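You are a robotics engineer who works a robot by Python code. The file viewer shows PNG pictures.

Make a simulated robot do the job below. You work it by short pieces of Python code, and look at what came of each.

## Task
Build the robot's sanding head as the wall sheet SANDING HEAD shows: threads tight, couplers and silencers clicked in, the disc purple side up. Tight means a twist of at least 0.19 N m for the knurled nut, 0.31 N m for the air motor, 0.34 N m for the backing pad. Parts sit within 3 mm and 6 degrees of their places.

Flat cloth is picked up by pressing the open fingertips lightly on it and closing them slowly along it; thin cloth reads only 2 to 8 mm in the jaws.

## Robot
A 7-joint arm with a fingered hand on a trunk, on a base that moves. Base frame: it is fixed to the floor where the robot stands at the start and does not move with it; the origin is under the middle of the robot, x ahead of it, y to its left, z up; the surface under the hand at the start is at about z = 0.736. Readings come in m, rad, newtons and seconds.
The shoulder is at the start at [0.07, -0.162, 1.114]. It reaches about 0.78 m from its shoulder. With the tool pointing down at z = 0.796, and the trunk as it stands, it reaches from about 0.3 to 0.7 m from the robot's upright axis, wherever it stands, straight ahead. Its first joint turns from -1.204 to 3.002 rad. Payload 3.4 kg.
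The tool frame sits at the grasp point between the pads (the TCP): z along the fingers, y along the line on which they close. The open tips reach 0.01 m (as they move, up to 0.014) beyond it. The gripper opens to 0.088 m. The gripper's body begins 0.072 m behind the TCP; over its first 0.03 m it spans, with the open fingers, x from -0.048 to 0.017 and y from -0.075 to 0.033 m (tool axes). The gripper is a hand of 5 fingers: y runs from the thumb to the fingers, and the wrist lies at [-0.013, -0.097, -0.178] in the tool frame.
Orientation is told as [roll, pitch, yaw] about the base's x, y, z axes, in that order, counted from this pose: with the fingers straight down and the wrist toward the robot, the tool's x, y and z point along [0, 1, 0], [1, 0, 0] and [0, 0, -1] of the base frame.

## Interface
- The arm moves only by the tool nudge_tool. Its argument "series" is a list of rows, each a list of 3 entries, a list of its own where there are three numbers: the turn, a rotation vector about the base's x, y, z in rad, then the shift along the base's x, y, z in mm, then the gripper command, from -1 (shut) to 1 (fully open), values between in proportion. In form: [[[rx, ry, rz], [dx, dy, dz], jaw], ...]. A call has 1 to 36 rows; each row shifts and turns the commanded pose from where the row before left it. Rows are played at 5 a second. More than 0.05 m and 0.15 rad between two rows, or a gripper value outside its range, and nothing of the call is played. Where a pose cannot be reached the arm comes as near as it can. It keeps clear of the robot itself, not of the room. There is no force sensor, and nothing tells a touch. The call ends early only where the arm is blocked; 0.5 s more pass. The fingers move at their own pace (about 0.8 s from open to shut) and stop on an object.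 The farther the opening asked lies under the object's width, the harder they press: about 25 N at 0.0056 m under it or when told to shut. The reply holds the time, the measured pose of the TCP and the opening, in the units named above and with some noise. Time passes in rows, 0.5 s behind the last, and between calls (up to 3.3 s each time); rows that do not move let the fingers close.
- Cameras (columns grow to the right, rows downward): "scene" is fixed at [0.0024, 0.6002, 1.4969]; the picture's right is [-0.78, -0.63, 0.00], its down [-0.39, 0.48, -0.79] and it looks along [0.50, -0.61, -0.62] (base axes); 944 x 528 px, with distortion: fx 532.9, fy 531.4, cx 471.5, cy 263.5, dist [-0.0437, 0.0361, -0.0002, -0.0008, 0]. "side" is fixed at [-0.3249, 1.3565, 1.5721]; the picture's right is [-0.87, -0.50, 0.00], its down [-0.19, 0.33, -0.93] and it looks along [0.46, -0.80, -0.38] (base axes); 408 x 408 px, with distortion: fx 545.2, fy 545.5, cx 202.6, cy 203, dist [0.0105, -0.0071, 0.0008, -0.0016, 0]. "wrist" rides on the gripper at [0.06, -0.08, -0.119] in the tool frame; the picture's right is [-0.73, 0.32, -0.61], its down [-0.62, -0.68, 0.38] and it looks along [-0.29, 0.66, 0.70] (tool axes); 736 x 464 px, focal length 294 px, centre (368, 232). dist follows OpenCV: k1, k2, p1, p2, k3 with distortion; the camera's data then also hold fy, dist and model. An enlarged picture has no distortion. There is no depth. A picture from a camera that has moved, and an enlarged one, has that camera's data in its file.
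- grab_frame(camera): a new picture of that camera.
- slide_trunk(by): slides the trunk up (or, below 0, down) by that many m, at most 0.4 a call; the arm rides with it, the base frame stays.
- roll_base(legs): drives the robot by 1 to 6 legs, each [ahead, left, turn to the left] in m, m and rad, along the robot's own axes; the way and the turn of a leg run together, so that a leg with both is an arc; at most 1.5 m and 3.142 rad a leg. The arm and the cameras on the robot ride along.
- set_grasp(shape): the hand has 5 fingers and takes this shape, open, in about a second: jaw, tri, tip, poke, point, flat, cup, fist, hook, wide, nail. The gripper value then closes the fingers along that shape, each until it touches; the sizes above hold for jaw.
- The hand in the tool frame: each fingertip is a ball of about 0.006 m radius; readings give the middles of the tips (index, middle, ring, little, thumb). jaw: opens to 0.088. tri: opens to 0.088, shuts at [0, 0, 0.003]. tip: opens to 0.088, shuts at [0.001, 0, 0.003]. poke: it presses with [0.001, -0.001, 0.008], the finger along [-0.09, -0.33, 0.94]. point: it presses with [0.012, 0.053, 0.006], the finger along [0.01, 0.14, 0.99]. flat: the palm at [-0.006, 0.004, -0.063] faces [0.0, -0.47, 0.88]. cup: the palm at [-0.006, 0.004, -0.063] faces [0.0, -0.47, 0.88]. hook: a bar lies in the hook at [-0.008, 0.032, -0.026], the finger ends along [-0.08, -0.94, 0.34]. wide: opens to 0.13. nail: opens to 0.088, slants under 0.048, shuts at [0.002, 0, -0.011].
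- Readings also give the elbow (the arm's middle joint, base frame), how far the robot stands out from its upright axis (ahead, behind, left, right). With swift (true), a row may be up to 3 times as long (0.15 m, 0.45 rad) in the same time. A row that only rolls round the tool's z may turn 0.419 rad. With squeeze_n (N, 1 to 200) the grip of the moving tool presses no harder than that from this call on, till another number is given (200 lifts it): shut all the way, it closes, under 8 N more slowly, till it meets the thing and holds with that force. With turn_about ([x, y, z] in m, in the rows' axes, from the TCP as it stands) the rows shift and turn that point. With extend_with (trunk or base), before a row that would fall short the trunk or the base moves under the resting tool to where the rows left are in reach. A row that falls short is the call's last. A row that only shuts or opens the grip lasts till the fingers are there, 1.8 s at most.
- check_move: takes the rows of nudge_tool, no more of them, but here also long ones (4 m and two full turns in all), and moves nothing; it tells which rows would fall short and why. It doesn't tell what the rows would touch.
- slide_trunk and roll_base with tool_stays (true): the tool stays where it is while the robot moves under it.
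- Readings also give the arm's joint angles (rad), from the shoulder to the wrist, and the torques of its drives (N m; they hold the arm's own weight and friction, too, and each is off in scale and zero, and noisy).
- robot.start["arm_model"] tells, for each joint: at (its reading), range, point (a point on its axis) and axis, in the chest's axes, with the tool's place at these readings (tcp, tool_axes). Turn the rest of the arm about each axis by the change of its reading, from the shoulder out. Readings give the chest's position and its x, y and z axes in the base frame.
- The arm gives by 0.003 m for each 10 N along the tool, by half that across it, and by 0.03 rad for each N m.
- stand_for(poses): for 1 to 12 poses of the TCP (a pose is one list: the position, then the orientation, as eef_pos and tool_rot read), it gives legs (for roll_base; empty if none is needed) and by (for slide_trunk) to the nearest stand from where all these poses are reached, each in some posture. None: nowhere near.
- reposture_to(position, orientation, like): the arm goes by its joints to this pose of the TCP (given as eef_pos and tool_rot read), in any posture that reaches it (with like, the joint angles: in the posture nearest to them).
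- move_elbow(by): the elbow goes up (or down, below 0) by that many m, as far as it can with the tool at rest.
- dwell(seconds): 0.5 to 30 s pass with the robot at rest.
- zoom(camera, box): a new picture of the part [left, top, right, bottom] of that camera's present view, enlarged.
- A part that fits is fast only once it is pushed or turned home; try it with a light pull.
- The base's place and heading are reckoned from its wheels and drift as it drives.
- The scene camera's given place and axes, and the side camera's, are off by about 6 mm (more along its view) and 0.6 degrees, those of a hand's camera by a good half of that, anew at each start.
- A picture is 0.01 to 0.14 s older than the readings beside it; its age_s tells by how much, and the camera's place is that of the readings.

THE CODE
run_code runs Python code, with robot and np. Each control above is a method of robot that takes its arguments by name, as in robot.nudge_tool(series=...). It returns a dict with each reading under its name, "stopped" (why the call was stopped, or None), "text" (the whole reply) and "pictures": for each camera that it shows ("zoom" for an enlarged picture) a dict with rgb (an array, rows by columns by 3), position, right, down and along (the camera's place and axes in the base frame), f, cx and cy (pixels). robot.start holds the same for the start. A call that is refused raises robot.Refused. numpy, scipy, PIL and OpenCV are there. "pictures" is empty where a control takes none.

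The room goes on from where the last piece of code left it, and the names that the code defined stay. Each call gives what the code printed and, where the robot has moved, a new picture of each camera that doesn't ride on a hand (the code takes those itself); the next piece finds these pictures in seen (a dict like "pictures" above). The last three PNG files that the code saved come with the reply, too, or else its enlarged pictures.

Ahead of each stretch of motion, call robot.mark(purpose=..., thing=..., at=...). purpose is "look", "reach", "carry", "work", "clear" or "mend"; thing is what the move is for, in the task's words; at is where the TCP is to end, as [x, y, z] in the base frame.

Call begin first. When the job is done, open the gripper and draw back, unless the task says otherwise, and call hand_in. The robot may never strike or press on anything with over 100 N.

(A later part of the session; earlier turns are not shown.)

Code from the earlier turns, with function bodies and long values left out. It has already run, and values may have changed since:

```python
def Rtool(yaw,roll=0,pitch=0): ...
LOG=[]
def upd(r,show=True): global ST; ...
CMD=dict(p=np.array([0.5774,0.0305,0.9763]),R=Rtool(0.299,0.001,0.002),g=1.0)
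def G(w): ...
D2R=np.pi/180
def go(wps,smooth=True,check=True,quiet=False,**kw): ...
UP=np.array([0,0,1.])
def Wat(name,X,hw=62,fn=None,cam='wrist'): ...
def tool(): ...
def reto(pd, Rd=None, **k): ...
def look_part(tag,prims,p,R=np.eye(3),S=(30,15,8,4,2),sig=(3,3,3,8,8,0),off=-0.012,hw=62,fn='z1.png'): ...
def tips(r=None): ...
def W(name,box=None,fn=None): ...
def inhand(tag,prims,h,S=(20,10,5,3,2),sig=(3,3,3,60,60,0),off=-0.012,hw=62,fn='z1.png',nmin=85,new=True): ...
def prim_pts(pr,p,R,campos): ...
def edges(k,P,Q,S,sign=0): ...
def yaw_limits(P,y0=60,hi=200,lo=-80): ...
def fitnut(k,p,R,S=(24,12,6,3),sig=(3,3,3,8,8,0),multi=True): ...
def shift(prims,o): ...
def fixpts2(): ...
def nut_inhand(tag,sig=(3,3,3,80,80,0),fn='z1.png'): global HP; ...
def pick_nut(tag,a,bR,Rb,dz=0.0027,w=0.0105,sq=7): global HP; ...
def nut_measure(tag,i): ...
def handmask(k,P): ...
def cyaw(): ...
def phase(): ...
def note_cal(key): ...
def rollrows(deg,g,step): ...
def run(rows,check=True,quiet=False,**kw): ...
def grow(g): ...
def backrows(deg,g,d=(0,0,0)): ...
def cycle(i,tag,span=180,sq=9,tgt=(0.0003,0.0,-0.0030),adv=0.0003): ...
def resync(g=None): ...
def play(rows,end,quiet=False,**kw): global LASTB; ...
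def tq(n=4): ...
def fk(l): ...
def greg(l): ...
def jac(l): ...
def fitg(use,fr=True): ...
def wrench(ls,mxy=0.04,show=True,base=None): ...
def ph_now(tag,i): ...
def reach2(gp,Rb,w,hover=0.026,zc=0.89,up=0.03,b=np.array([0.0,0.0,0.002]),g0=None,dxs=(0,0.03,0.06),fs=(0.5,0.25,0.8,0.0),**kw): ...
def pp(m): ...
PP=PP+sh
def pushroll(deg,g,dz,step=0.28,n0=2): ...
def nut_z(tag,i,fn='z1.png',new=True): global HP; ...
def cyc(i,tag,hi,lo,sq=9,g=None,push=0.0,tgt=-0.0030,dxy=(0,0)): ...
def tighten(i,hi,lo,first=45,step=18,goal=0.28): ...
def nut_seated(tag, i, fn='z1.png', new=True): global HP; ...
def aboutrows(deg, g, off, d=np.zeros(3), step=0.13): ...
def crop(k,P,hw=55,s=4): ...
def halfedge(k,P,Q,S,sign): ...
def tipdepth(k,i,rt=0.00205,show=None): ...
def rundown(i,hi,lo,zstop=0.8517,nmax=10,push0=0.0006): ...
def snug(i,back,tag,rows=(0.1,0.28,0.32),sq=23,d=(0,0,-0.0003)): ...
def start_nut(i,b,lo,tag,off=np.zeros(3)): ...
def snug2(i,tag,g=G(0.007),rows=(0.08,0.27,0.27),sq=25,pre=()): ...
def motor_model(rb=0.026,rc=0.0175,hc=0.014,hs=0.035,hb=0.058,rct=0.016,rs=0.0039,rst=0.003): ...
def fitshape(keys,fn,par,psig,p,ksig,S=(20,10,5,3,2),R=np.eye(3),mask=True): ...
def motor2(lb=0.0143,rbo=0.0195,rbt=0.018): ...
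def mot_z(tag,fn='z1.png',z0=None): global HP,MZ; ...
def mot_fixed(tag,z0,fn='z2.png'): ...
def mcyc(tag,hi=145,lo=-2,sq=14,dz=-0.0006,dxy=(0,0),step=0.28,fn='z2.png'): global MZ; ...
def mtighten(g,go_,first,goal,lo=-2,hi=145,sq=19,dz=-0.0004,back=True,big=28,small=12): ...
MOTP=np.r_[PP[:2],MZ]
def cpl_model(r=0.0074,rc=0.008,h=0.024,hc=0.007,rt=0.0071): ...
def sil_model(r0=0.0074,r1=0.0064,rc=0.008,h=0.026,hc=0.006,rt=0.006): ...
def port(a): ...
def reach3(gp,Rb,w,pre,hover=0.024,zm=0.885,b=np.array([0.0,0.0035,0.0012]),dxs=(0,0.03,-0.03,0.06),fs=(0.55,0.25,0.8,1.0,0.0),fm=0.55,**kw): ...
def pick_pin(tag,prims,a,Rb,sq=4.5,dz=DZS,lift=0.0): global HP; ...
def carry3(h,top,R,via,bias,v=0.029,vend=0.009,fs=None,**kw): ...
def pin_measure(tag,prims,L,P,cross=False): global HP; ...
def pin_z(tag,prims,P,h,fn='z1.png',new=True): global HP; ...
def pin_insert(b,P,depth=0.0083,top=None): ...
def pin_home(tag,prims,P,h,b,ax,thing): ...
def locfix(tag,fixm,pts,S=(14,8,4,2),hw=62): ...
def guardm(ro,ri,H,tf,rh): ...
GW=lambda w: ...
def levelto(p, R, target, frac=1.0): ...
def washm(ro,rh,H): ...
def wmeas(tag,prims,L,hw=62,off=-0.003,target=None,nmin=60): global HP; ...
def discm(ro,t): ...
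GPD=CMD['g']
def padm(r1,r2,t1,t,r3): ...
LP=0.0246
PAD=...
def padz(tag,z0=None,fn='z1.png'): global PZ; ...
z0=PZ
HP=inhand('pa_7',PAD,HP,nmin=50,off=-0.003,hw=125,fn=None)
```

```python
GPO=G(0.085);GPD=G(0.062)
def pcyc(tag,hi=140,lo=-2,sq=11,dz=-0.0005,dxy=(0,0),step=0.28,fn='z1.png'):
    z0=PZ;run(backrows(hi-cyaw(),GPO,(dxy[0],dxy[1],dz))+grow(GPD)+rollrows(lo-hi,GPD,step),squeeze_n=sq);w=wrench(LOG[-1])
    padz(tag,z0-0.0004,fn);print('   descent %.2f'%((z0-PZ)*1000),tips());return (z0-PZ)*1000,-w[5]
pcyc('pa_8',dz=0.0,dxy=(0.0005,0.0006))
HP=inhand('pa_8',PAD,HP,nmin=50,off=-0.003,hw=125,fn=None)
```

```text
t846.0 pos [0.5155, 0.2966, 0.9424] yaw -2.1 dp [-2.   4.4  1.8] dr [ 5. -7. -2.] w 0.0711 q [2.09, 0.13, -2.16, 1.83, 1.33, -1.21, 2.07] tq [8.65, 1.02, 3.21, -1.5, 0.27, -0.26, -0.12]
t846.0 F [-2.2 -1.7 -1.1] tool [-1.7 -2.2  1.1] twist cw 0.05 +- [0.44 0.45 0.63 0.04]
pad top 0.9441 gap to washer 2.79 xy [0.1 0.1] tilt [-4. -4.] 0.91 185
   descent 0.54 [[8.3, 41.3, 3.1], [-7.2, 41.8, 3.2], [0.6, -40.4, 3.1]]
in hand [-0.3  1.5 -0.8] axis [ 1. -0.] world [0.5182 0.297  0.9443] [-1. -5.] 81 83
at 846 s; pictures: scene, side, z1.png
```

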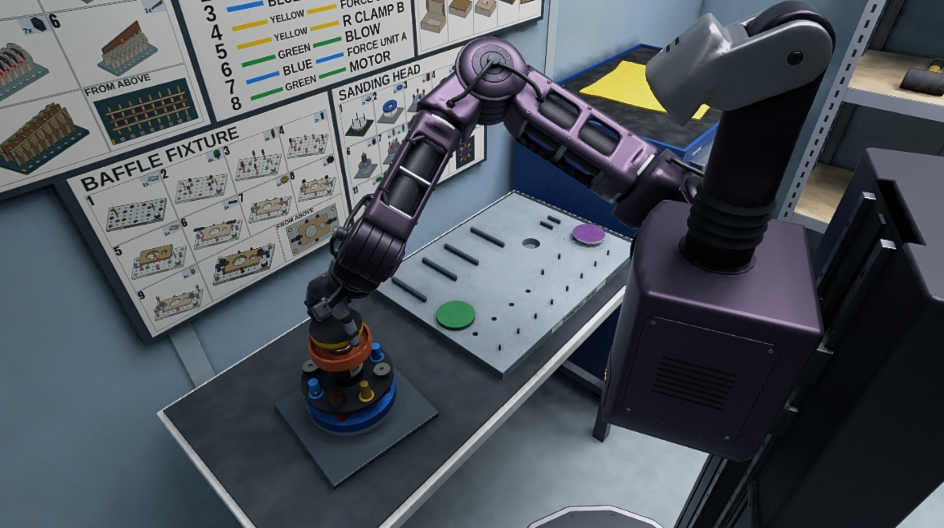

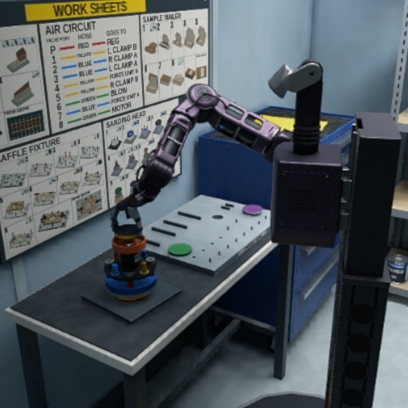

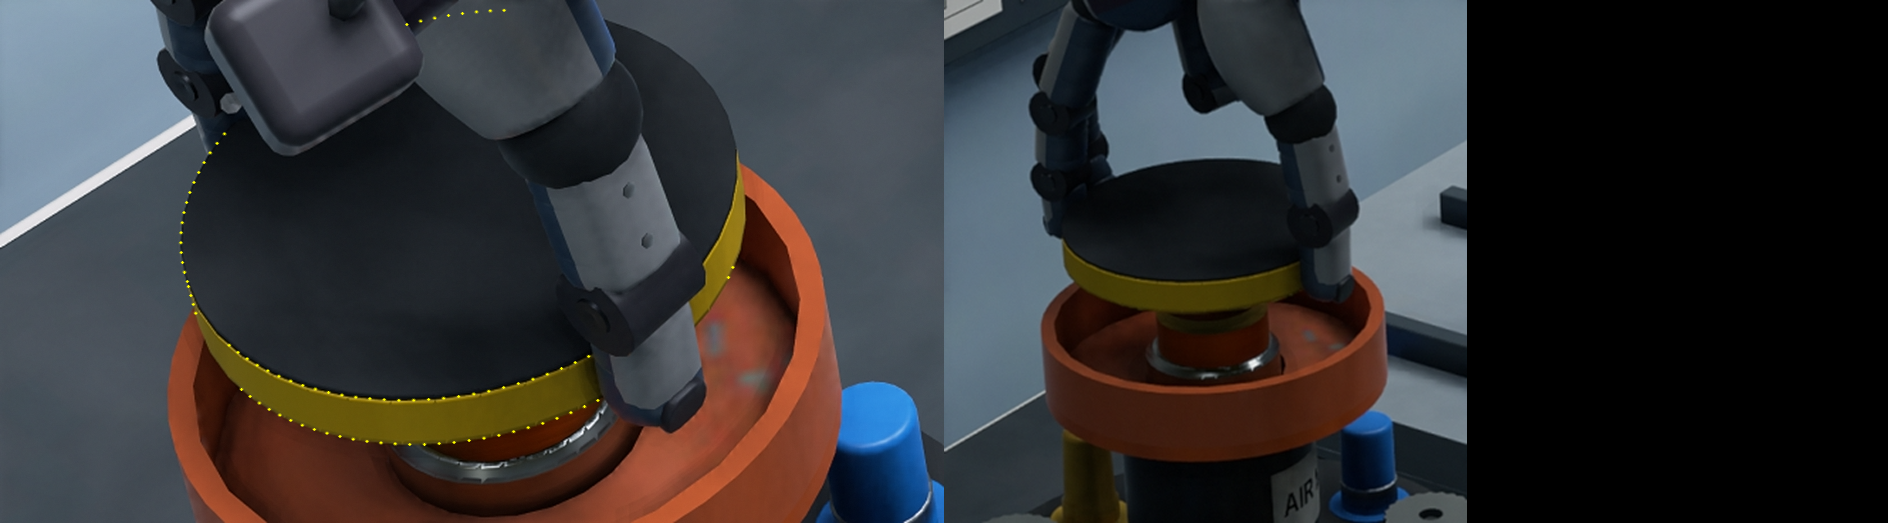

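```python
for i in range(4):
    d,t=pcyc('pa_c%d'%i,dxy=(0.0004,0.0002) if i==0 else (0,0))
    if t>0.16 or d<0.3 or PZ-LP-0.9167<0.0010: break
HP=inhand('pa_9',PAD,HP,nmin=50,off=-0.003,hw=125,fn=None)
```

```text
t852.6 pos [0.5165, 0.2971, 0.9416] yaw -1.9 dp [-1.4  4.7  1.5] dr [-1. -5.  1.] w 0.0702 q [2.08, 0.13, -2.15, 1.82, 1.33, -1.23, 2.05] tq [8.51, 0.77, 4.5, -2.01, -0.01, -0.13, -0.06]
t852.6 F [-2.3  0.3  0.5] tool [ 0.2 -2.3 -0.5] twist cw 0.05 +- [0.44 0.45 0.63 0.04]
pad top 0.9436 gap to washer 2.29 xy [0.2 0.1] tilt [-3. -3.] 0.92 190
   descent 0.50 [[7.4, 41.7, 3.3], [-7.4, 41.1, 2.6], [1.4, -41.4, 3.1]]
t858.8 pos [0.5156, 0.2982, 0.9426] yaw -2.2 dp [-2.3  5.8  3. ] dr [-1. -7. -3.] w 0.0752 q [2.08, 0.12, -2.16, 1.82, 1.33, -1.22, 2.06] tq [8.89, 1.73, 3.15, -1.79, 0.13, -0.46, -0.09]
t858.8 F [-1.4 -2.  -0.5] tool [-2.  -1.4  0.5] twist cw 0.08 +- [0.44 0.44 0.63 0.04]
pad top 0.9431 gap to washer 1.82 xy [0.2 0. ] tilt [-4. -3.] 0.9 185
   descent 0.47 [[6.5, 40.5, 5.2], [-8.0, 41.2, 3.0], [1.4, -41.1, 3.9]]
t866.2 pos [0.5158, 0.2977, 0.9422] yaw -2.2 dp [-2.1  5.3  3.1] dr [-0. -7. -3.] w 0.075 q [2.06, 0.13, -2.14, 1.82, 1.32, -1.24, 2.06] tq [9.7, 1.96, 3.88, -2.24, -0.36, -0.46, -0.05]
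t866.2 F [-0.1 -0.8  1.3] tool [-0.8 -0.1 -1.3] twist cw 0.04 +- [0.43 0.45 0.63 0.04]
pad top 0.9426 gap to washer 1.29 xy [0.2 0. ] tilt [-3. -4.] 0.89 188
   descent 0.52 [[7.0, 41.7, 4.1], [-7.2, 40.9, 2.4], [0.9, -41.1, 3.3]]
t875.1 pos [0.5161, 0.2975, 0.9407] yaw -1.9 dp [-1.8  5.1  2.1] dr [ 1. -4.  1.] w 0.0703 q [2.08, 0.12, -2.16, 1.82, 1.34, -1.22, 2.06] tq [9.24, 1.2, 4.39, -2.03, 0.01, -0.33, -0.11]
t875.1 F [-2.7 -1.   2.1] tool [-1.1 -2.7 -2.1] twist cw 0.02 +- [0.44 0.45 0.63 0.04]
pad top 0.9421 gap to washer 0.82 xy [0.2 0. ] tilt [-2. -4.] 0.87 187
   descent 0.47 [[7.2, 40.8, 2.6], [-7.4, 41.3, 3.4], [0.9, -39.7, 3.3]]
in hand [-0.2  1.2 -1.5] axis [5. 0.] world [0.5188 0.2961 0.9425] [-1. -2.] 79 80
at 875 s; pictures: scene, side, z1.png
```

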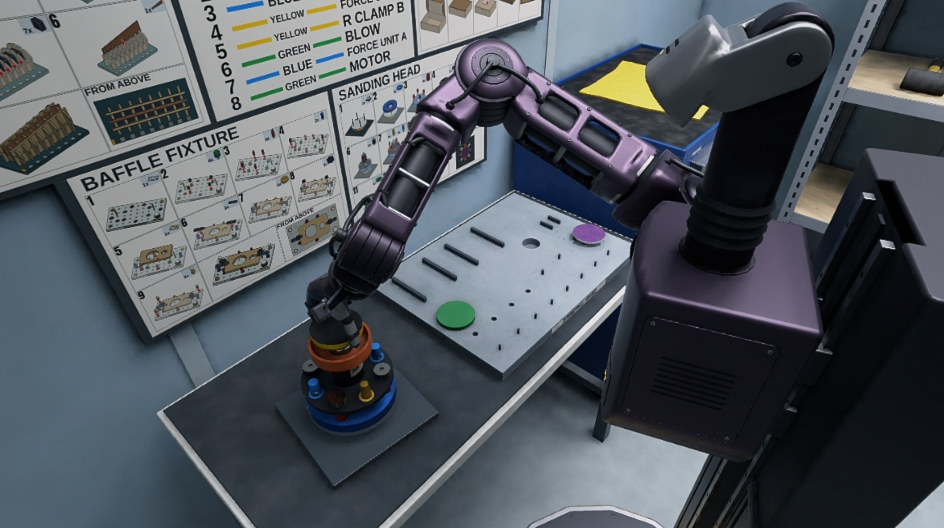

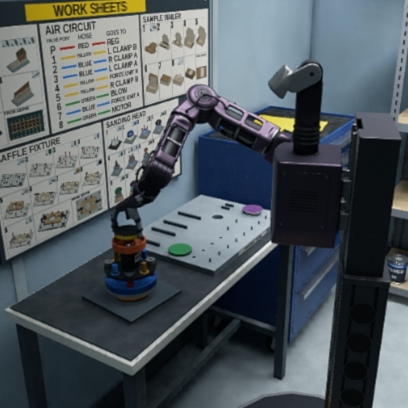

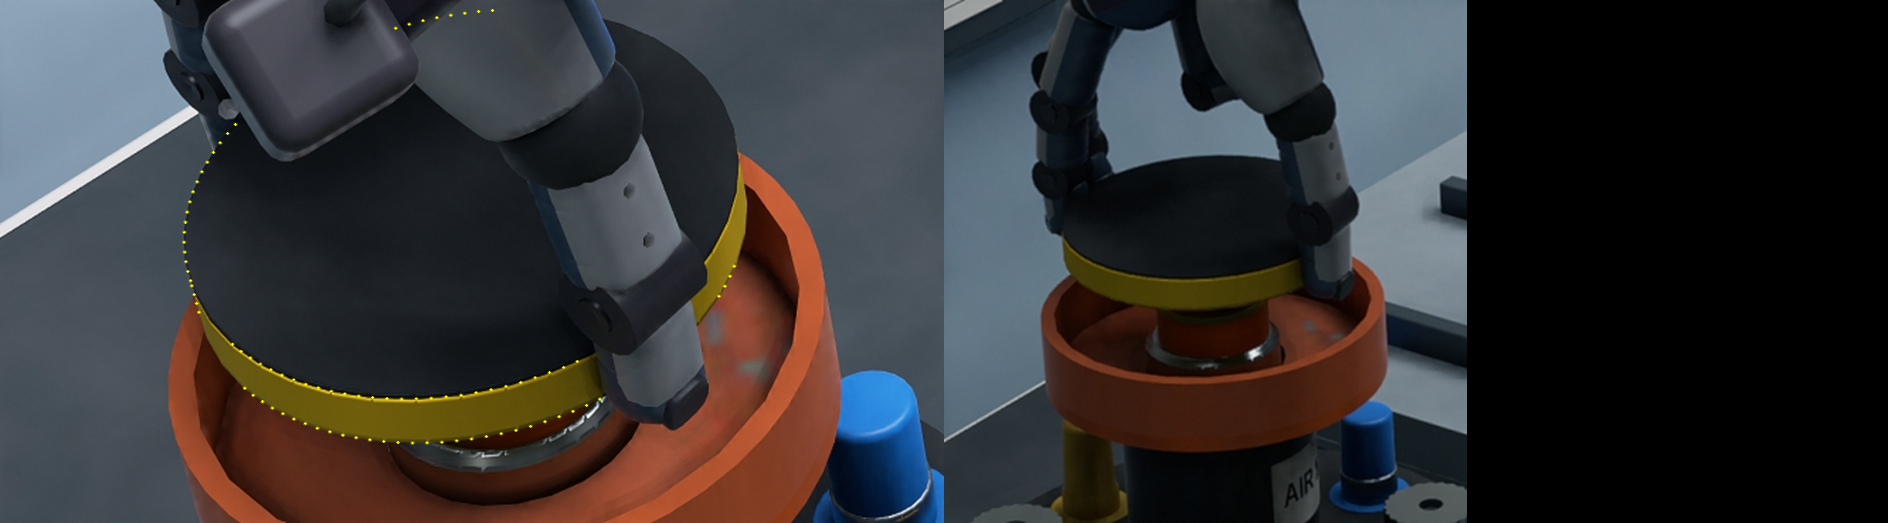

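```python
t=mtighten(GPD,GPO,42,0.44,lo=-2,hi=140,sq=15,dz=0.0,big=33,small=10)
padz('pa_10',PZ-0.0004);print(t)
HP=inhand('pa_10',PAD,HP,nmin=50,off=-0.003,hw=125,fn=None)
```

```text
t880.1 F [-0.3 -0.8  1.9] tool [ 0.4 -0.8 -1.9] twist cw -0.02 +- [0.37 0.68 0.59 0.04]
   yaw 98 0.0724 [[8.0, 40.3, 4.6], [-6.2, 39.8, 3.2], [-0.3, -42.0, 2.5]] lag 1
t881.4 F [ 0.2 -1.7  0.8] tool [-0.9 -1.4 -0.8] twist cw 0.05 +- [0.49 0.8  0.79 0.04]
   yaw 65 0.0725 [[8.0, 40.3, 4.6], [-6.2, 39.8, 3.2], [0.3, -42.8, 3.3]] lag 1
t882.6 F [-1.  -1.8  0.6] tool [-1.  -1.8 -0.6] twist cw 0.03 +- [0.46 0.6  0.69 0.04]
   yaw 32 0.0725 [[8.0, 40.3, 4.6], [-6.2, 39.8, 3.2], [0.3, -42.8, 3.3]] lag -3
t883.9 F [-0.9 -0.7 -1.8] tool [-0.8 -0.9  1.8] twist cw 0.05 +- [0.43 0.45 0.62 0.04]
   yaw -1 0.0726 [[8.0, 40.3, 4.6], [-6.2, 39.8, 3.2], [0.3, -42.8, 3.3]] lag -5
pad top 0.9417 gap to washer 0.35 xy [0.2 0. ] tilt [-3. -3.] 0.91 188
0.048301223354742434
in hand [-0.3  0.4 -1.2] axis [ 7. -2.] world [0.5182 0.2967 0.9409] [-2. -8.] 78 81
at 884 s; pictures: scene, side, z1.png
```

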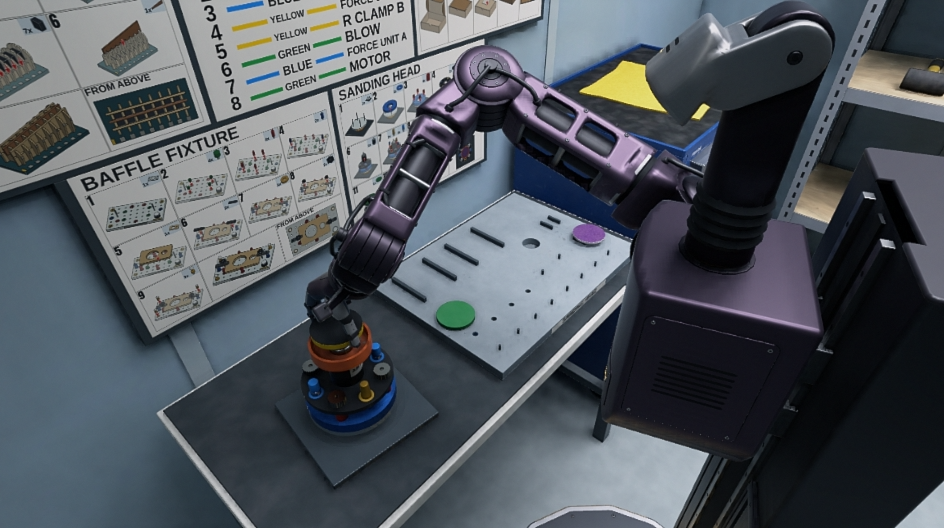

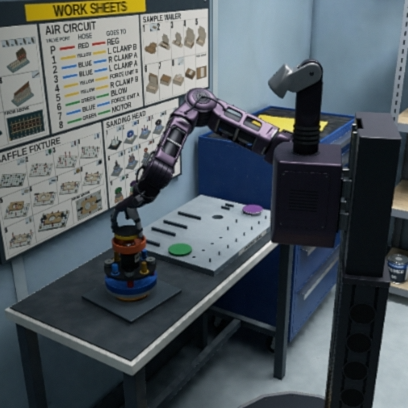

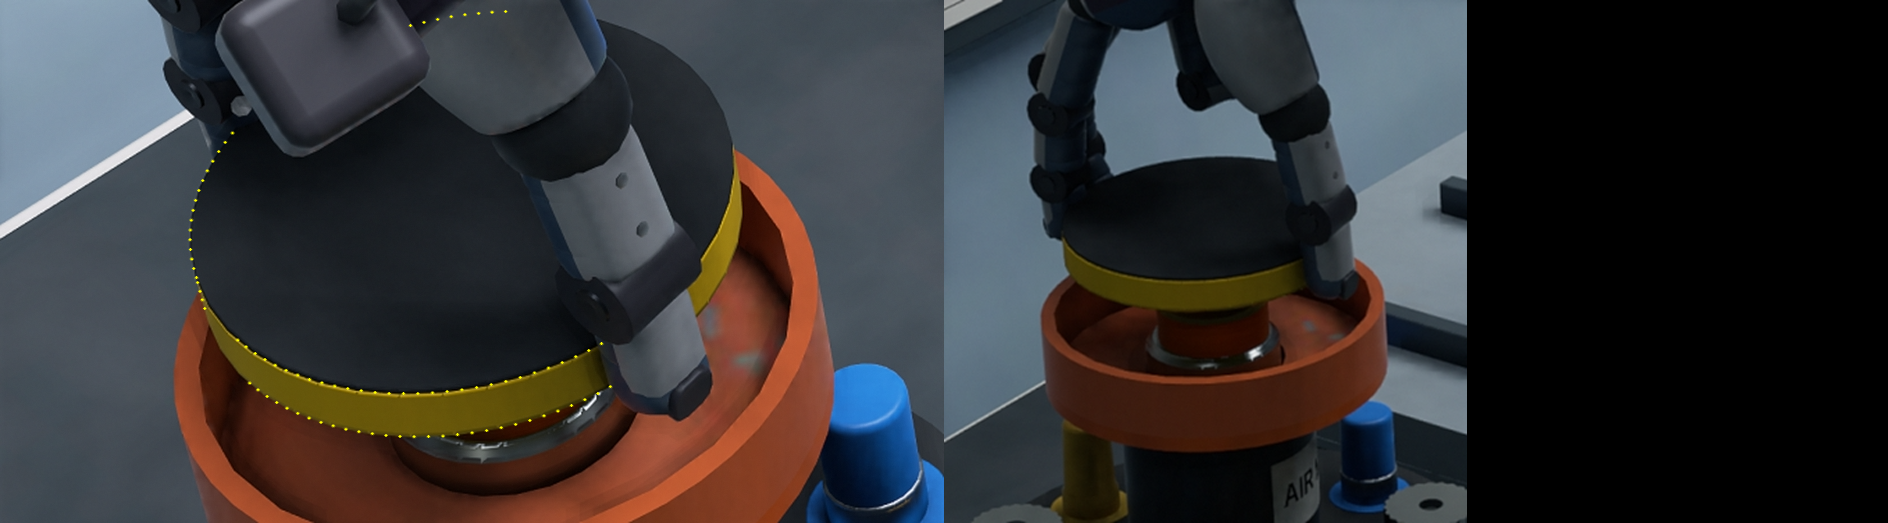

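```python
t=mtighten(GPD,GPO,42,0.44,lo=-2,hi=140,sq=15,dz=-0.0002,big=28,small=10)
padz('pa_11',PZ-0.0003);print(t)
HP=inhand('pa_11',PAD,HP,nmin=50,off=-0.003,hw=125,fn=None)
```

```text
t889.6 F [0.6 2.6 0.9] tool [-1.   2.5 -0.9] twist cw 0.05 +- [0.37 0.68 0.59 0.04]
   yaw 98 0.0714 [[6.9, 39.6, 3.9], [-6.2, 39.8, 3.2], [-0.1, -41.1, 3.9]] lag -3
t890.7 F [-0.2 -1.5  1. ] tool [-0.3 -1.4 -1. ] twist cw 0.02 +- [0.48 0.79 0.78 0.04]
   yaw 70 0.0722 [[6.9, 39.6, 3.9], [-7.0, 41.1, 2.6], [-0.1, -41.1, 3.9]] lag 2
t892.0 F [-1.5 -0.1  1.2] tool [ 0.9 -1.2 -1.2] twist cw -0.03 +- [0.46 0.67 0.71 0.04]
   yaw 42 0.0728 [[6.9, 39.6, 3.9], [-7.0, 41.1, 2.6], [-0.1, -41.1, 3.9]] lag -1
t893.0 F [-3.5 -1.8  1.9] tool [-0.9 -3.8 -1.9] twist cw 0.12 +- [0.45 0.51 0.65 0.04]
   yaw 14 0.0736 [[6.5, 40.9, 3.5], [-6.8, 41.1, 4.4], [0.3, -39.9, 3.1]] lag 1
t893.8 F [-4.3 -1.   2.2] tool [-1.2 -4.2 -2.2] twist cw 0.17 +- [0.43 0.45 0.61 0.04]
   yaw -2 0.074 [[6.5, 40.9, 3.5], [-6.7, 42.2, 3.7], [0.3, -39.9, 3.1]] lag -2
pad top 0.9412 gap to washer -0.14 xy [0.1 0. ] tilt [-3. -4.] 0.91 192
0.16505669898423336
in hand [-0.7  1.2 -0.8] axis [ 0. -7.] world [0.5178 0.2972 0.9406] [ 4. -4.] 78 81
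at 894 s; pictures: scene, side, z1.png
```

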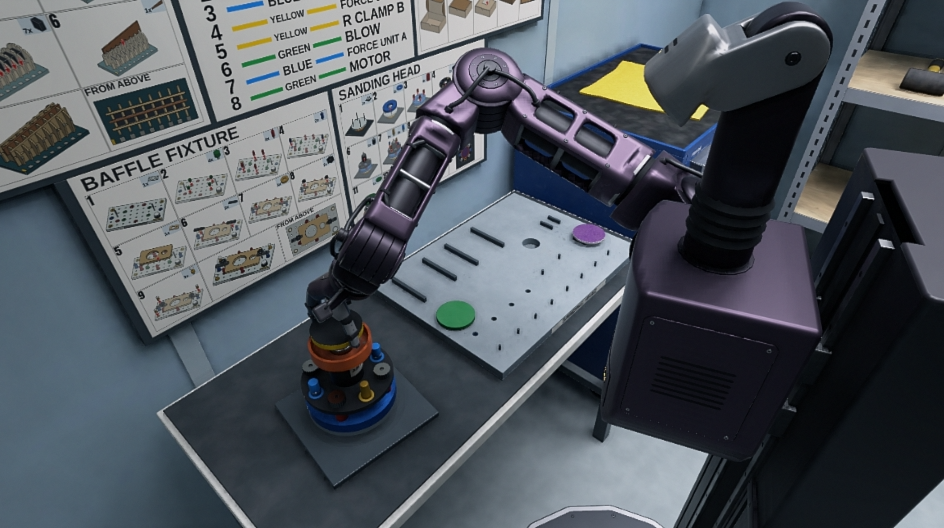

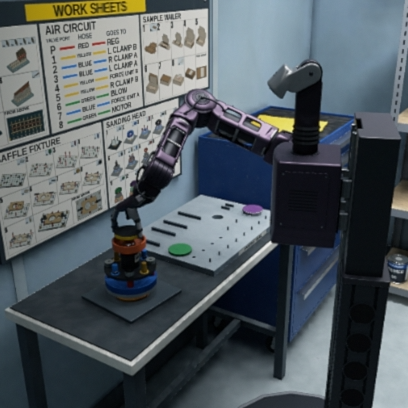

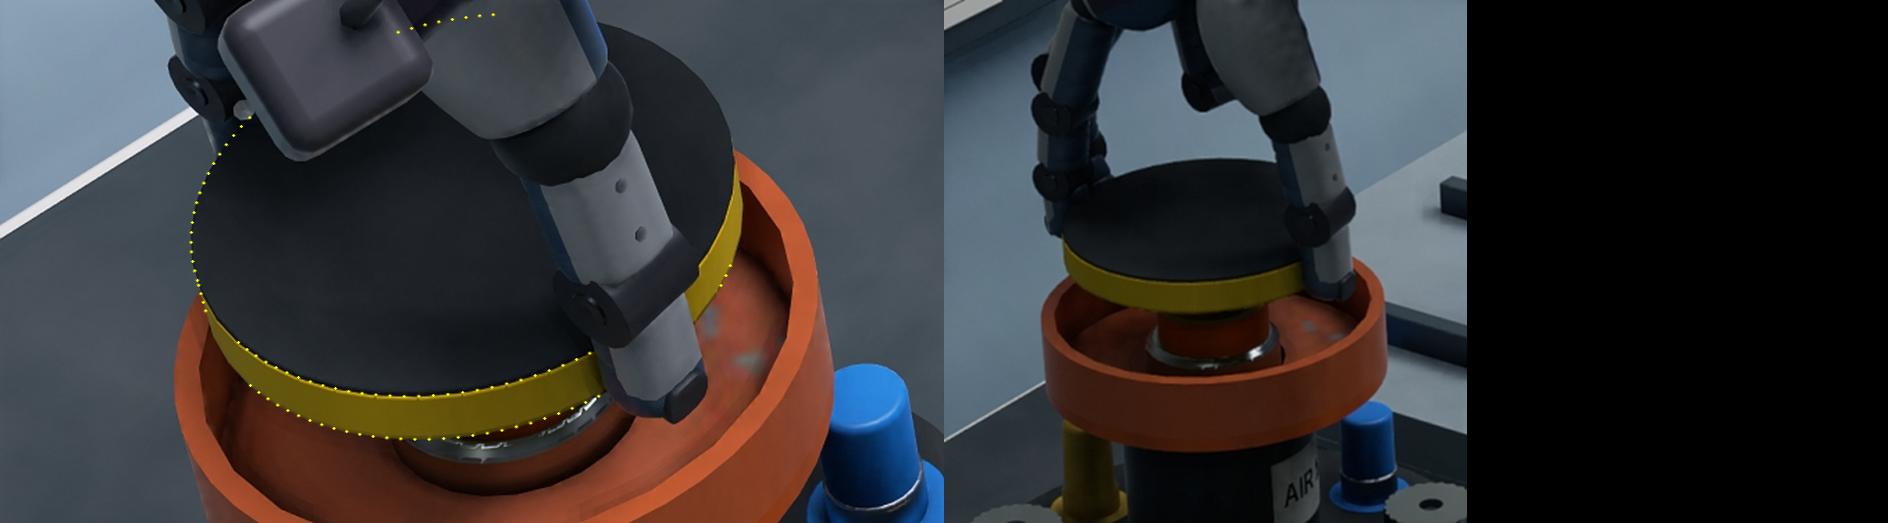

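```python
t=mtighten(GPD,GPO,22,0.46,lo=-2,hi=105,sq=17,dz=0.0,big=20,small=11)
padz('pa_12',PZ-0.0001);print(t)
HP=inhand('pa_12',PAD,HP,nmin=50,off=-0.003,hw=125,fn=None)
```

```text
t903.2 F [1.5 0.3 0.5] tool [-1.4  0.5 -0.5] twist cw 0.28 +- [0.39 0.72 0.62 0.04]
   yaw 83 0.0694 [[8.1, 38.3, 3.6], [-8.4, 40.1, 3.6], [0.3, -41.5, 3.1]] lag 7
t903.8 F [ 3.1 -2.5  1. ] tool [-3.7 -1.5 -1. ] twist cw 0.50 +- [0.42 0.75 0.68 0.04]
   yaw 72 0.0694 [[8.1, 38.3, 3.6], [-6.9, 41.1, 4.0], [-0.8, -40.8, 2.9]] lag 11
pad top 0.9411 gap to washer -0.23 xy [ 0.3 -0.1] tilt [-3.  2.] 0.9 219
0.49734005144557847
in hand [-2.5  0.3 -0.2] axis [ -3. -11.] world [0.5173 0.2975 0.941 ] [-1.  5.] 65 80
at 904 s; pictures: scene, side, z1.png
```

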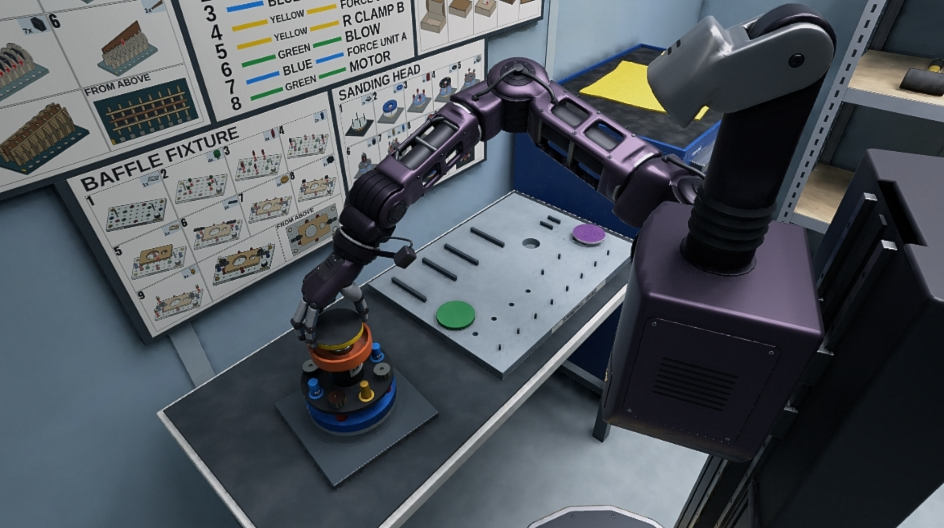

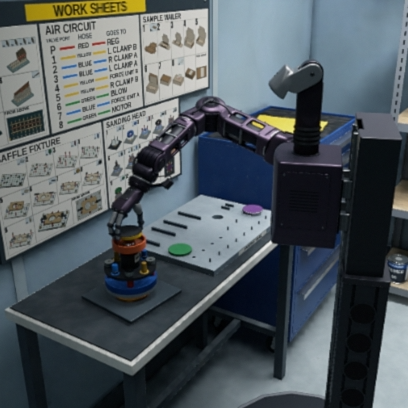

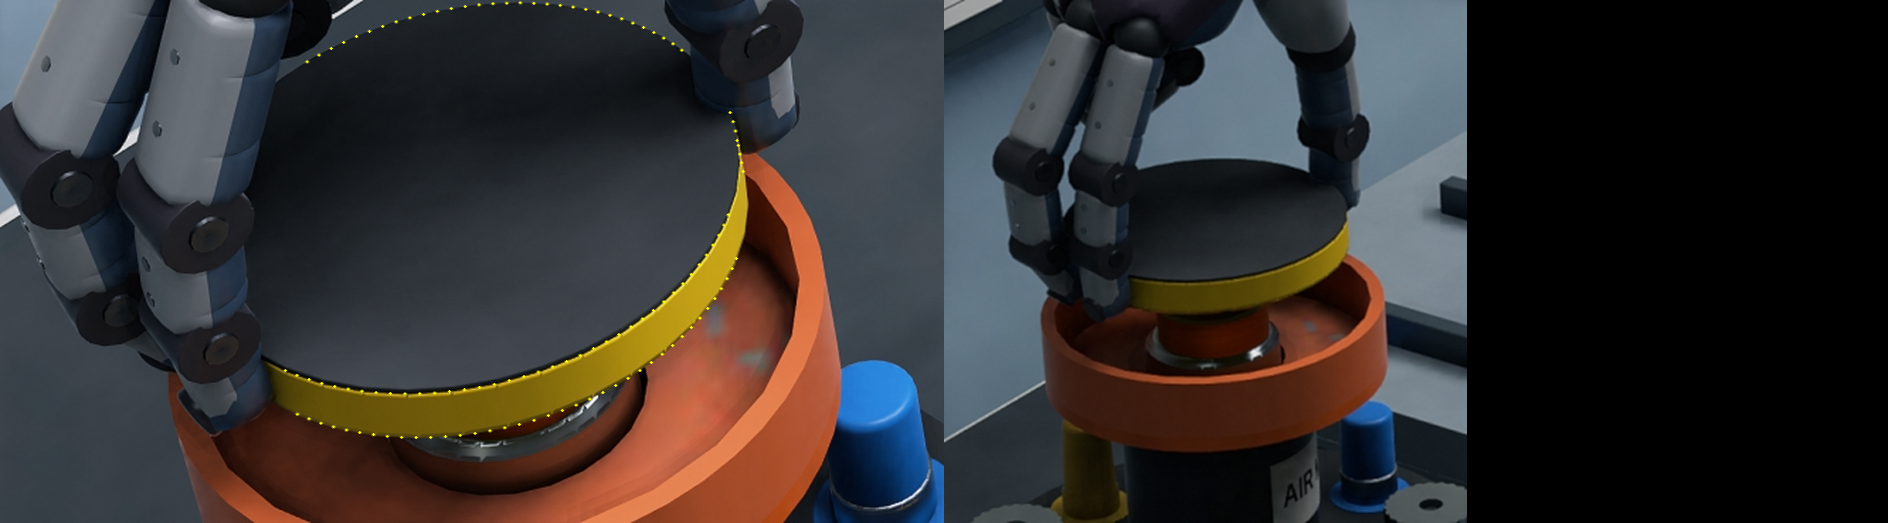

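```python
r=upd(robot.dwell(seconds=0.5),False);wrench(LOG[-1]);wrench(LOG[-2:]);print('lag',round((r['tool_rot'][2]-cyaw()*D2R)*1000),r['joint torques'],tips())
Wat('mot_chk',MOTP-0.03*UP,45,'z1.png',cam='scene');
```

```text
t904.3 F [ 2.5 -2.1  1.4] tool [-3.  -1.3 -1.4] twist cw 0.43 +- [0.42 0.75 0.68 0.04]
t904.3 F [ 2.8 -2.3  1.2] tool [-3.4 -1.4 -1.2] twist cw 0.46 +- [0.42 0.75 0.68 0.04]
lag 13 [10.11, 1.79, 5.03, -3.27, -0.24, 0.06, 0.18] [[8.1, 38.3, 3.6], [-6.9, 41.1, 4.0], [-0.8, -40.8, 2.9]]
at 904 s; pictures: scene, side, z1.png
```

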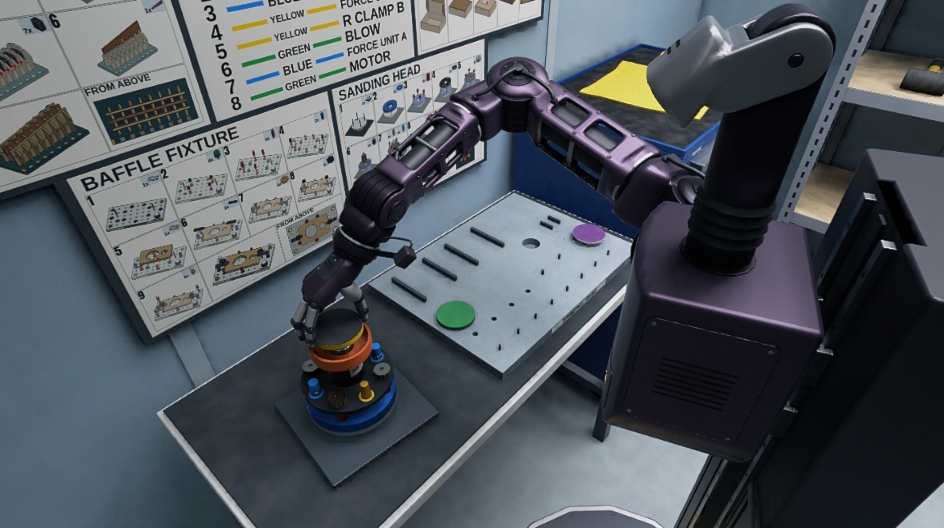

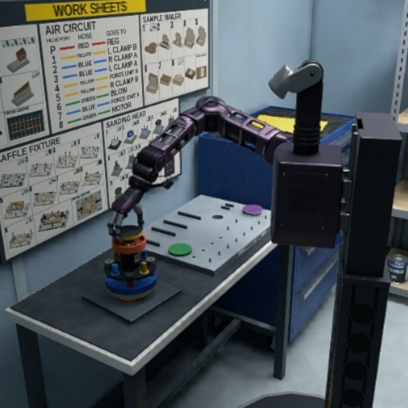

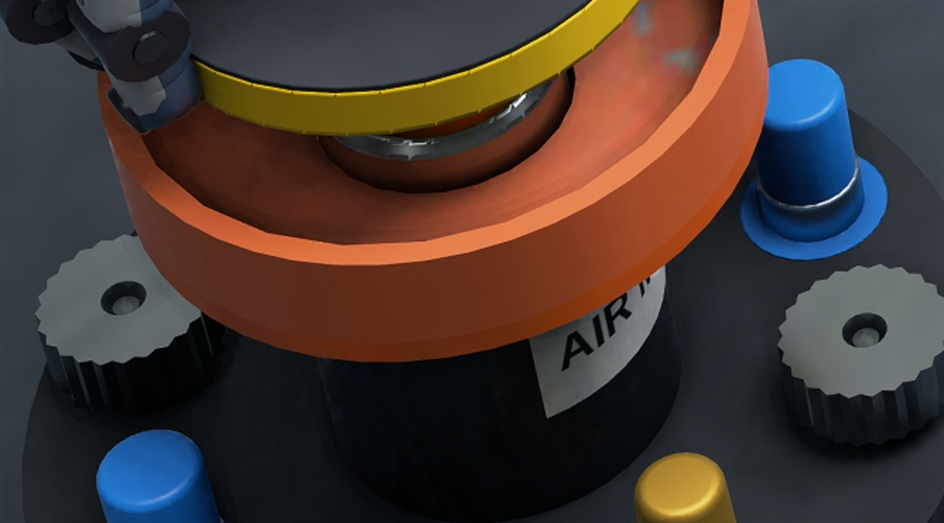

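```python
run([[[0.,0.,-6*D2R],[0.,0.,0.],GPD]]);w=wrench(LOG[-1]);print(tips())
padz('pa_13',PZ,fn=None)
Wat('mot_chk2',MOTP-0.03*UP,45,'z1.png',cam='scene');
```

```text
t904.9 pos [0.5139, 0.2975, 0.9412] yaw 66.7 dp [-4.   5.1  2.8] dr [12.  3. 12.] w 0.0706 q [1.95, 0.48, -2.06, 1.83, 1.46, -0.62, 0.6] tq [10.34, 1.49, 4.7, -2.97, -0.2, -0.22, 0.26]
t904.9 F [ 1.8 -3.   1.7] tool [-2.8 -2.  -1.7] twist cw 0.53 +- [0.44 0.76 0.7  0.04]
[[8.1, 38.3, 3.6], [-6.9, 41.1, 4.0], [0.0, -41.0, 3.3]]
pad top 0.9410 gap to washer -0.26 xy [ 0.3 -0.2] tilt [-3.  1.] 0.93 229
at 905 s; pictures: scene, side, z1.png
```

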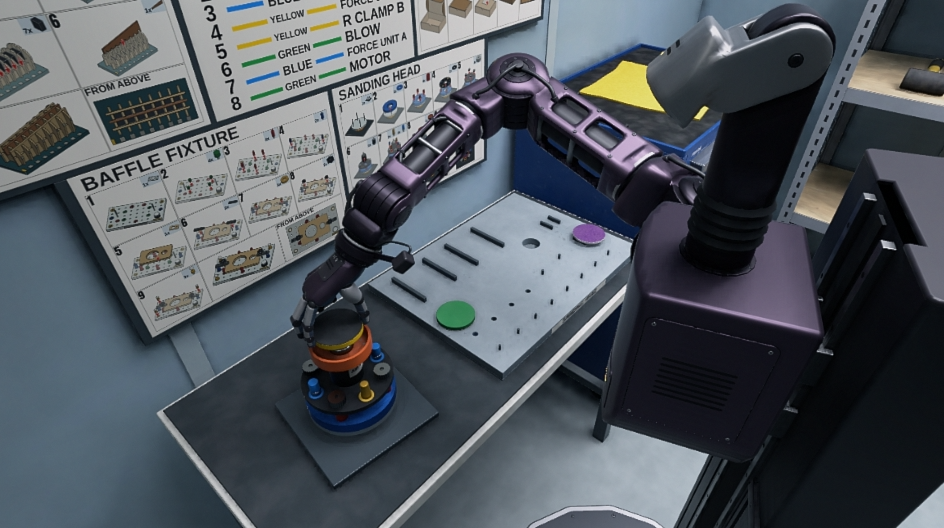

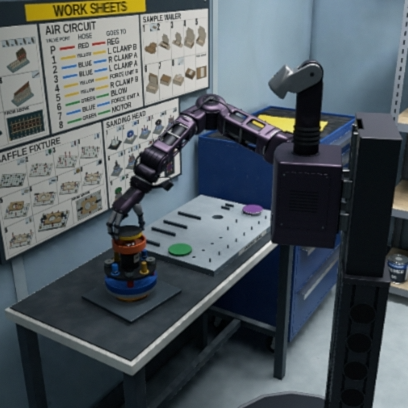

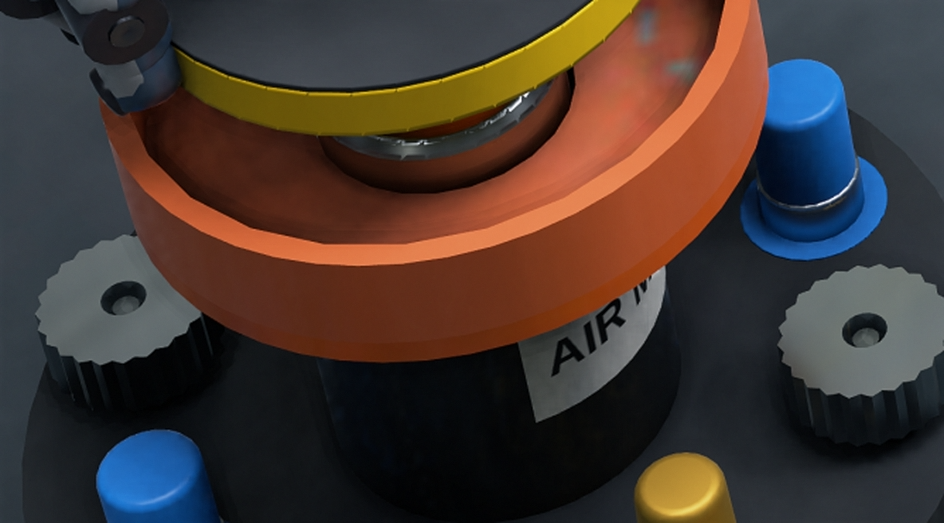

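```python
GRN=[('c',(0,0,0),0.0381,np.arange(0,360,3.)),('n',(0,0,-0.0079),0.0381,np.arange(-63,64,3.))]
GA=np.array([0.5210,0.0309,0.7645]);Rb=Rtool(15*D2R)
p0=CMD['p'].copy()
robot.mark(purpose='clear',thing='backing pad',at=[float(v) for v in p0+[0,0,0.028]])
go([dict(g=G(0.087),n=1),dict(p=p0+0.024*UP,v=0.024)],smooth=False)
robot.mark(purpose='reach',thing='green pad',at=[float(v) for v in GA])
reach3(GA+0.0016*UP,Rb,0.087,[dict(p=p0+[0.0,-0.04,0.03]),dict(p=p0+[0.0,-0.11,0.018],yaw=50)],hover=0.02,zm=0.87,fm=0.45,b=np.array([-0.0012,0.0045,0.002]))
W('ga_w',None,'z2.png')
a,bR=look_part('ga_h',GRN,GA,off=-0.003,hw=110,sig=(3,3,3,5,5,0))
tp,tR=tool();print('pad in tool',np.round(tR.T@(a-tp)*1000,1),tips())
padz('pa_14',PZ,fn='z3.png');
```

```text
t910.6 pos [0.5156, 0.2978, 0.9667] yaw 65.8 dp [-2.3  5.4  4.3] dr [ 4. -4. -3.] w 0.083 q [2.0, 0.48, -2.05, 1.83, 1.53, -0.65, 0.58] tq [9.34, 0.13, 5.2, -1.87, -0.07, 0.37, -0.11]
path (0, 0.55) 13 rows
t913.6 pos [0.5199, 0.0306, 0.7872] yaw 14.8 dp [-2.3  4.2  3.1] dr [ 0. -4. -4.] w 0.083 q [1.56, 1.17, -2.17, 2.21, 0.43, -0.97, 1.58] tq [5.75, 0.49, 4.27, 0.54, -0.39, 0.04, -0.04]
part [0.5212 0.0313 0.765 ] [ 0.19  0.35  0.52  0.03 -1.42  0.  ] 0.98 110 [0.21 0.06 0.37 3.86 3.79 0.  ]
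pad in tool [ 1.   1.  21.6] [[6.3, 48.9, 2.8], [-6.7, 49.8, 3.6], [0.8, -49.7, 0.8]]
pad top 0.9412 gap to washer -0.10 xy [ 0.1 -0.1] tilt [0. 0.] 0.9 313
at 914 s; pictures: scene, side, z2.png, z1.png, z3.png
```

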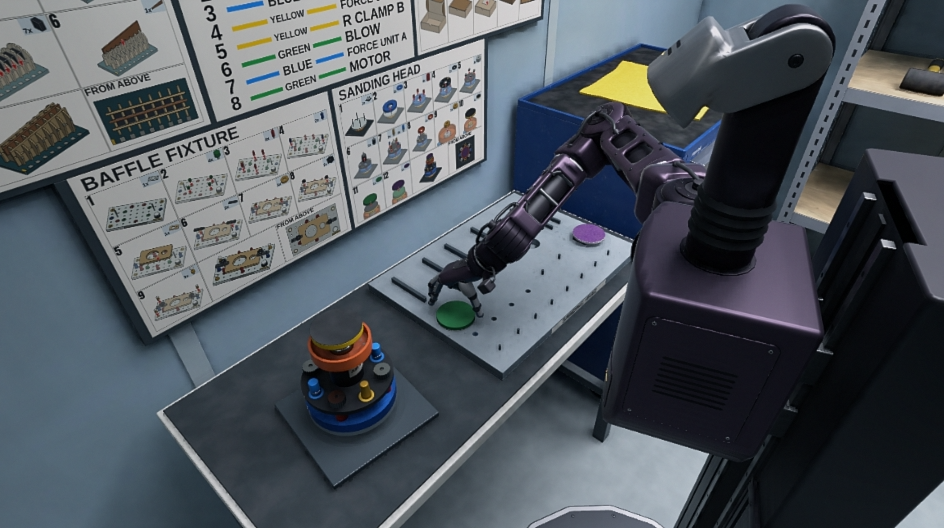

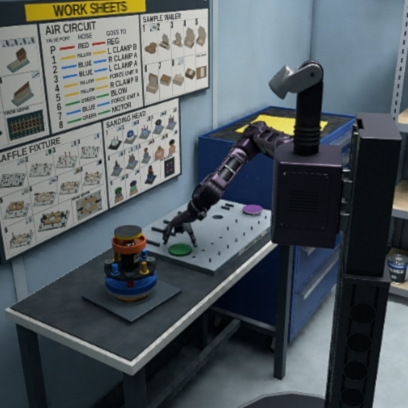

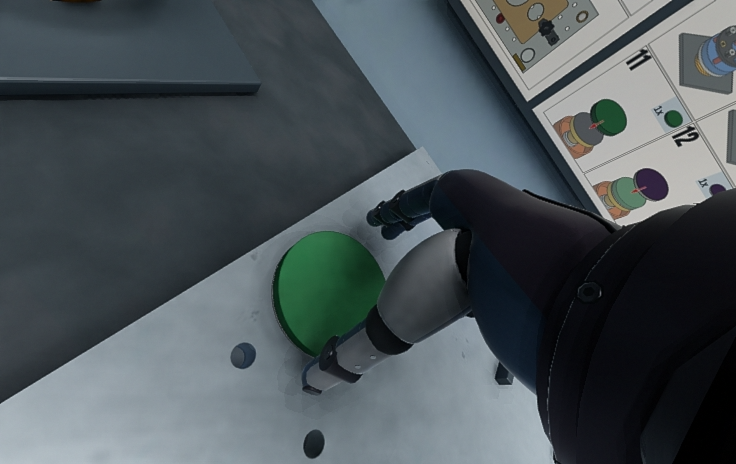

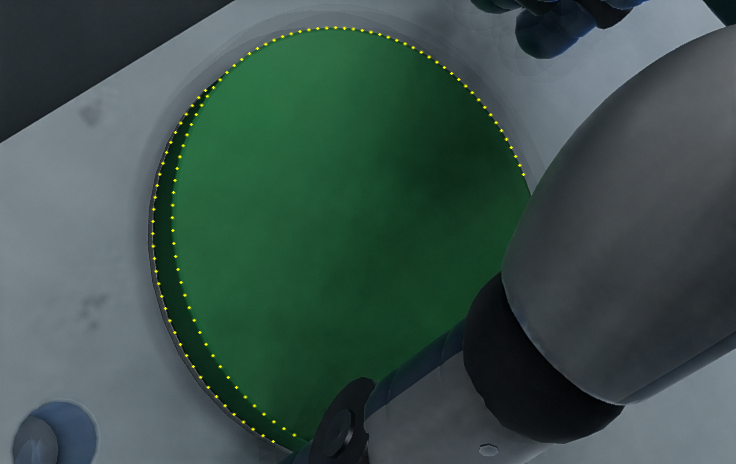

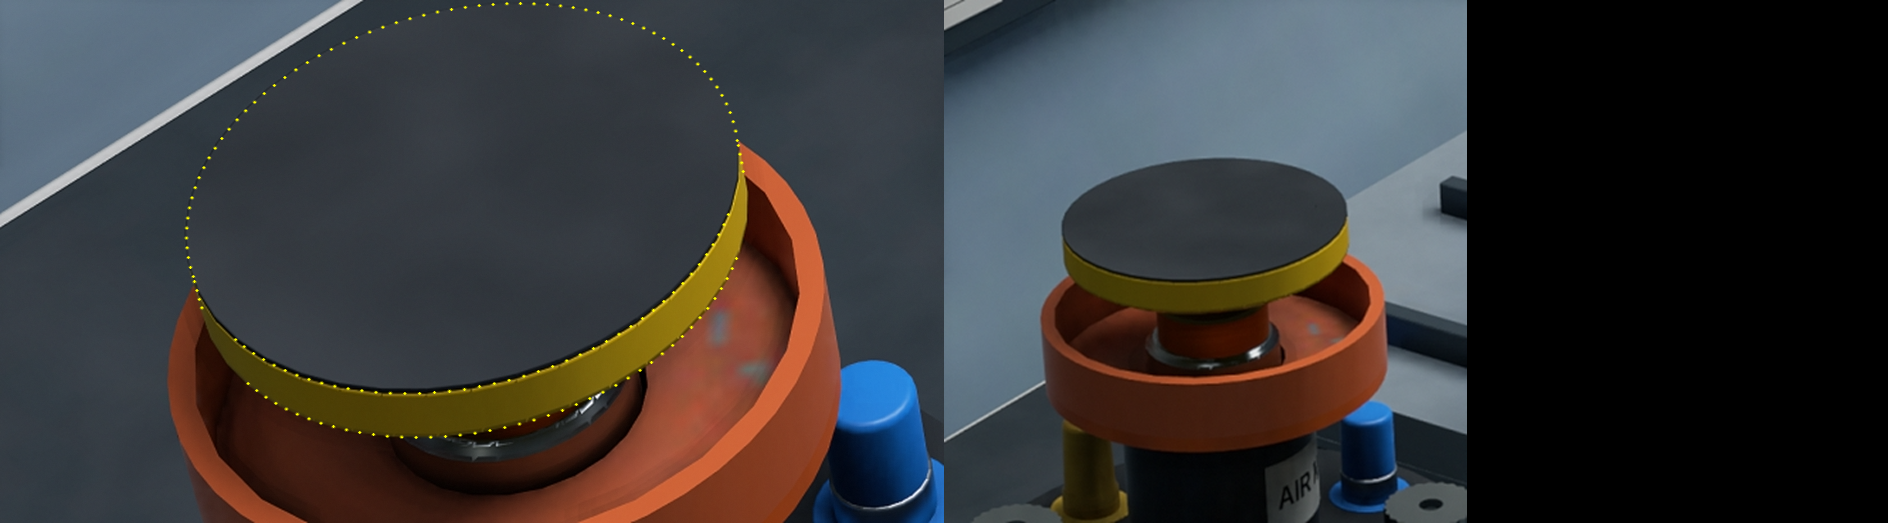

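```python
W('sheet_g',[520,70,736,230],'z2.png')
robot.mark(purpose='reach',thing='green pad',at=[float(v) for v in a+0.0016*UP])
pk=a+0.0016*UP-0.0003*Rb[:,1]-0.0002*Rb[:,0]
go([reto(pk,Rb,v=0.010)]);wrench(LOG[-1]);print(tips())
HP=inhand('ga_0',GRN,(Rb.T@(a-pk),Rb.T),sig=(3,3,3,5,5,0),nmin=50,off=-0.003,hw=125)
Wat('ga_e',a-0.002*UP,22,'z3.png',cam='side');
```

```text
t914.9 pos [0.52, 0.0316, 0.7669] yaw 14.8 dp [-2.7  4.2  2.8] dr [  2. -12.  -8.] w 0.083 q [1.49, 1.13, -2.16, 2.16, 0.37, -0.95, 1.62] tq [5.7, 0.68, 3.81, 0.82, -0.28, 0.01, -0.06]
t914.9 F [ 0.1  0.5 -1.4] tool [0.4 0.2 1.4] twist cw 0.01 +- [0.69 0.6  1.06 0.04]
[[6.3, 48.9, 2.8], [-7.4, 50.7, 3.0], [0.8, -49.7, 0.8]]
in hand [-0.4 -0.2  2.7] axis [-0. -0.] world [0.521  0.0322 0.7643] [-7. -1.] 94 101
at 915 s; pictures: scene, side, z2.png, z1.png, z3.png
```

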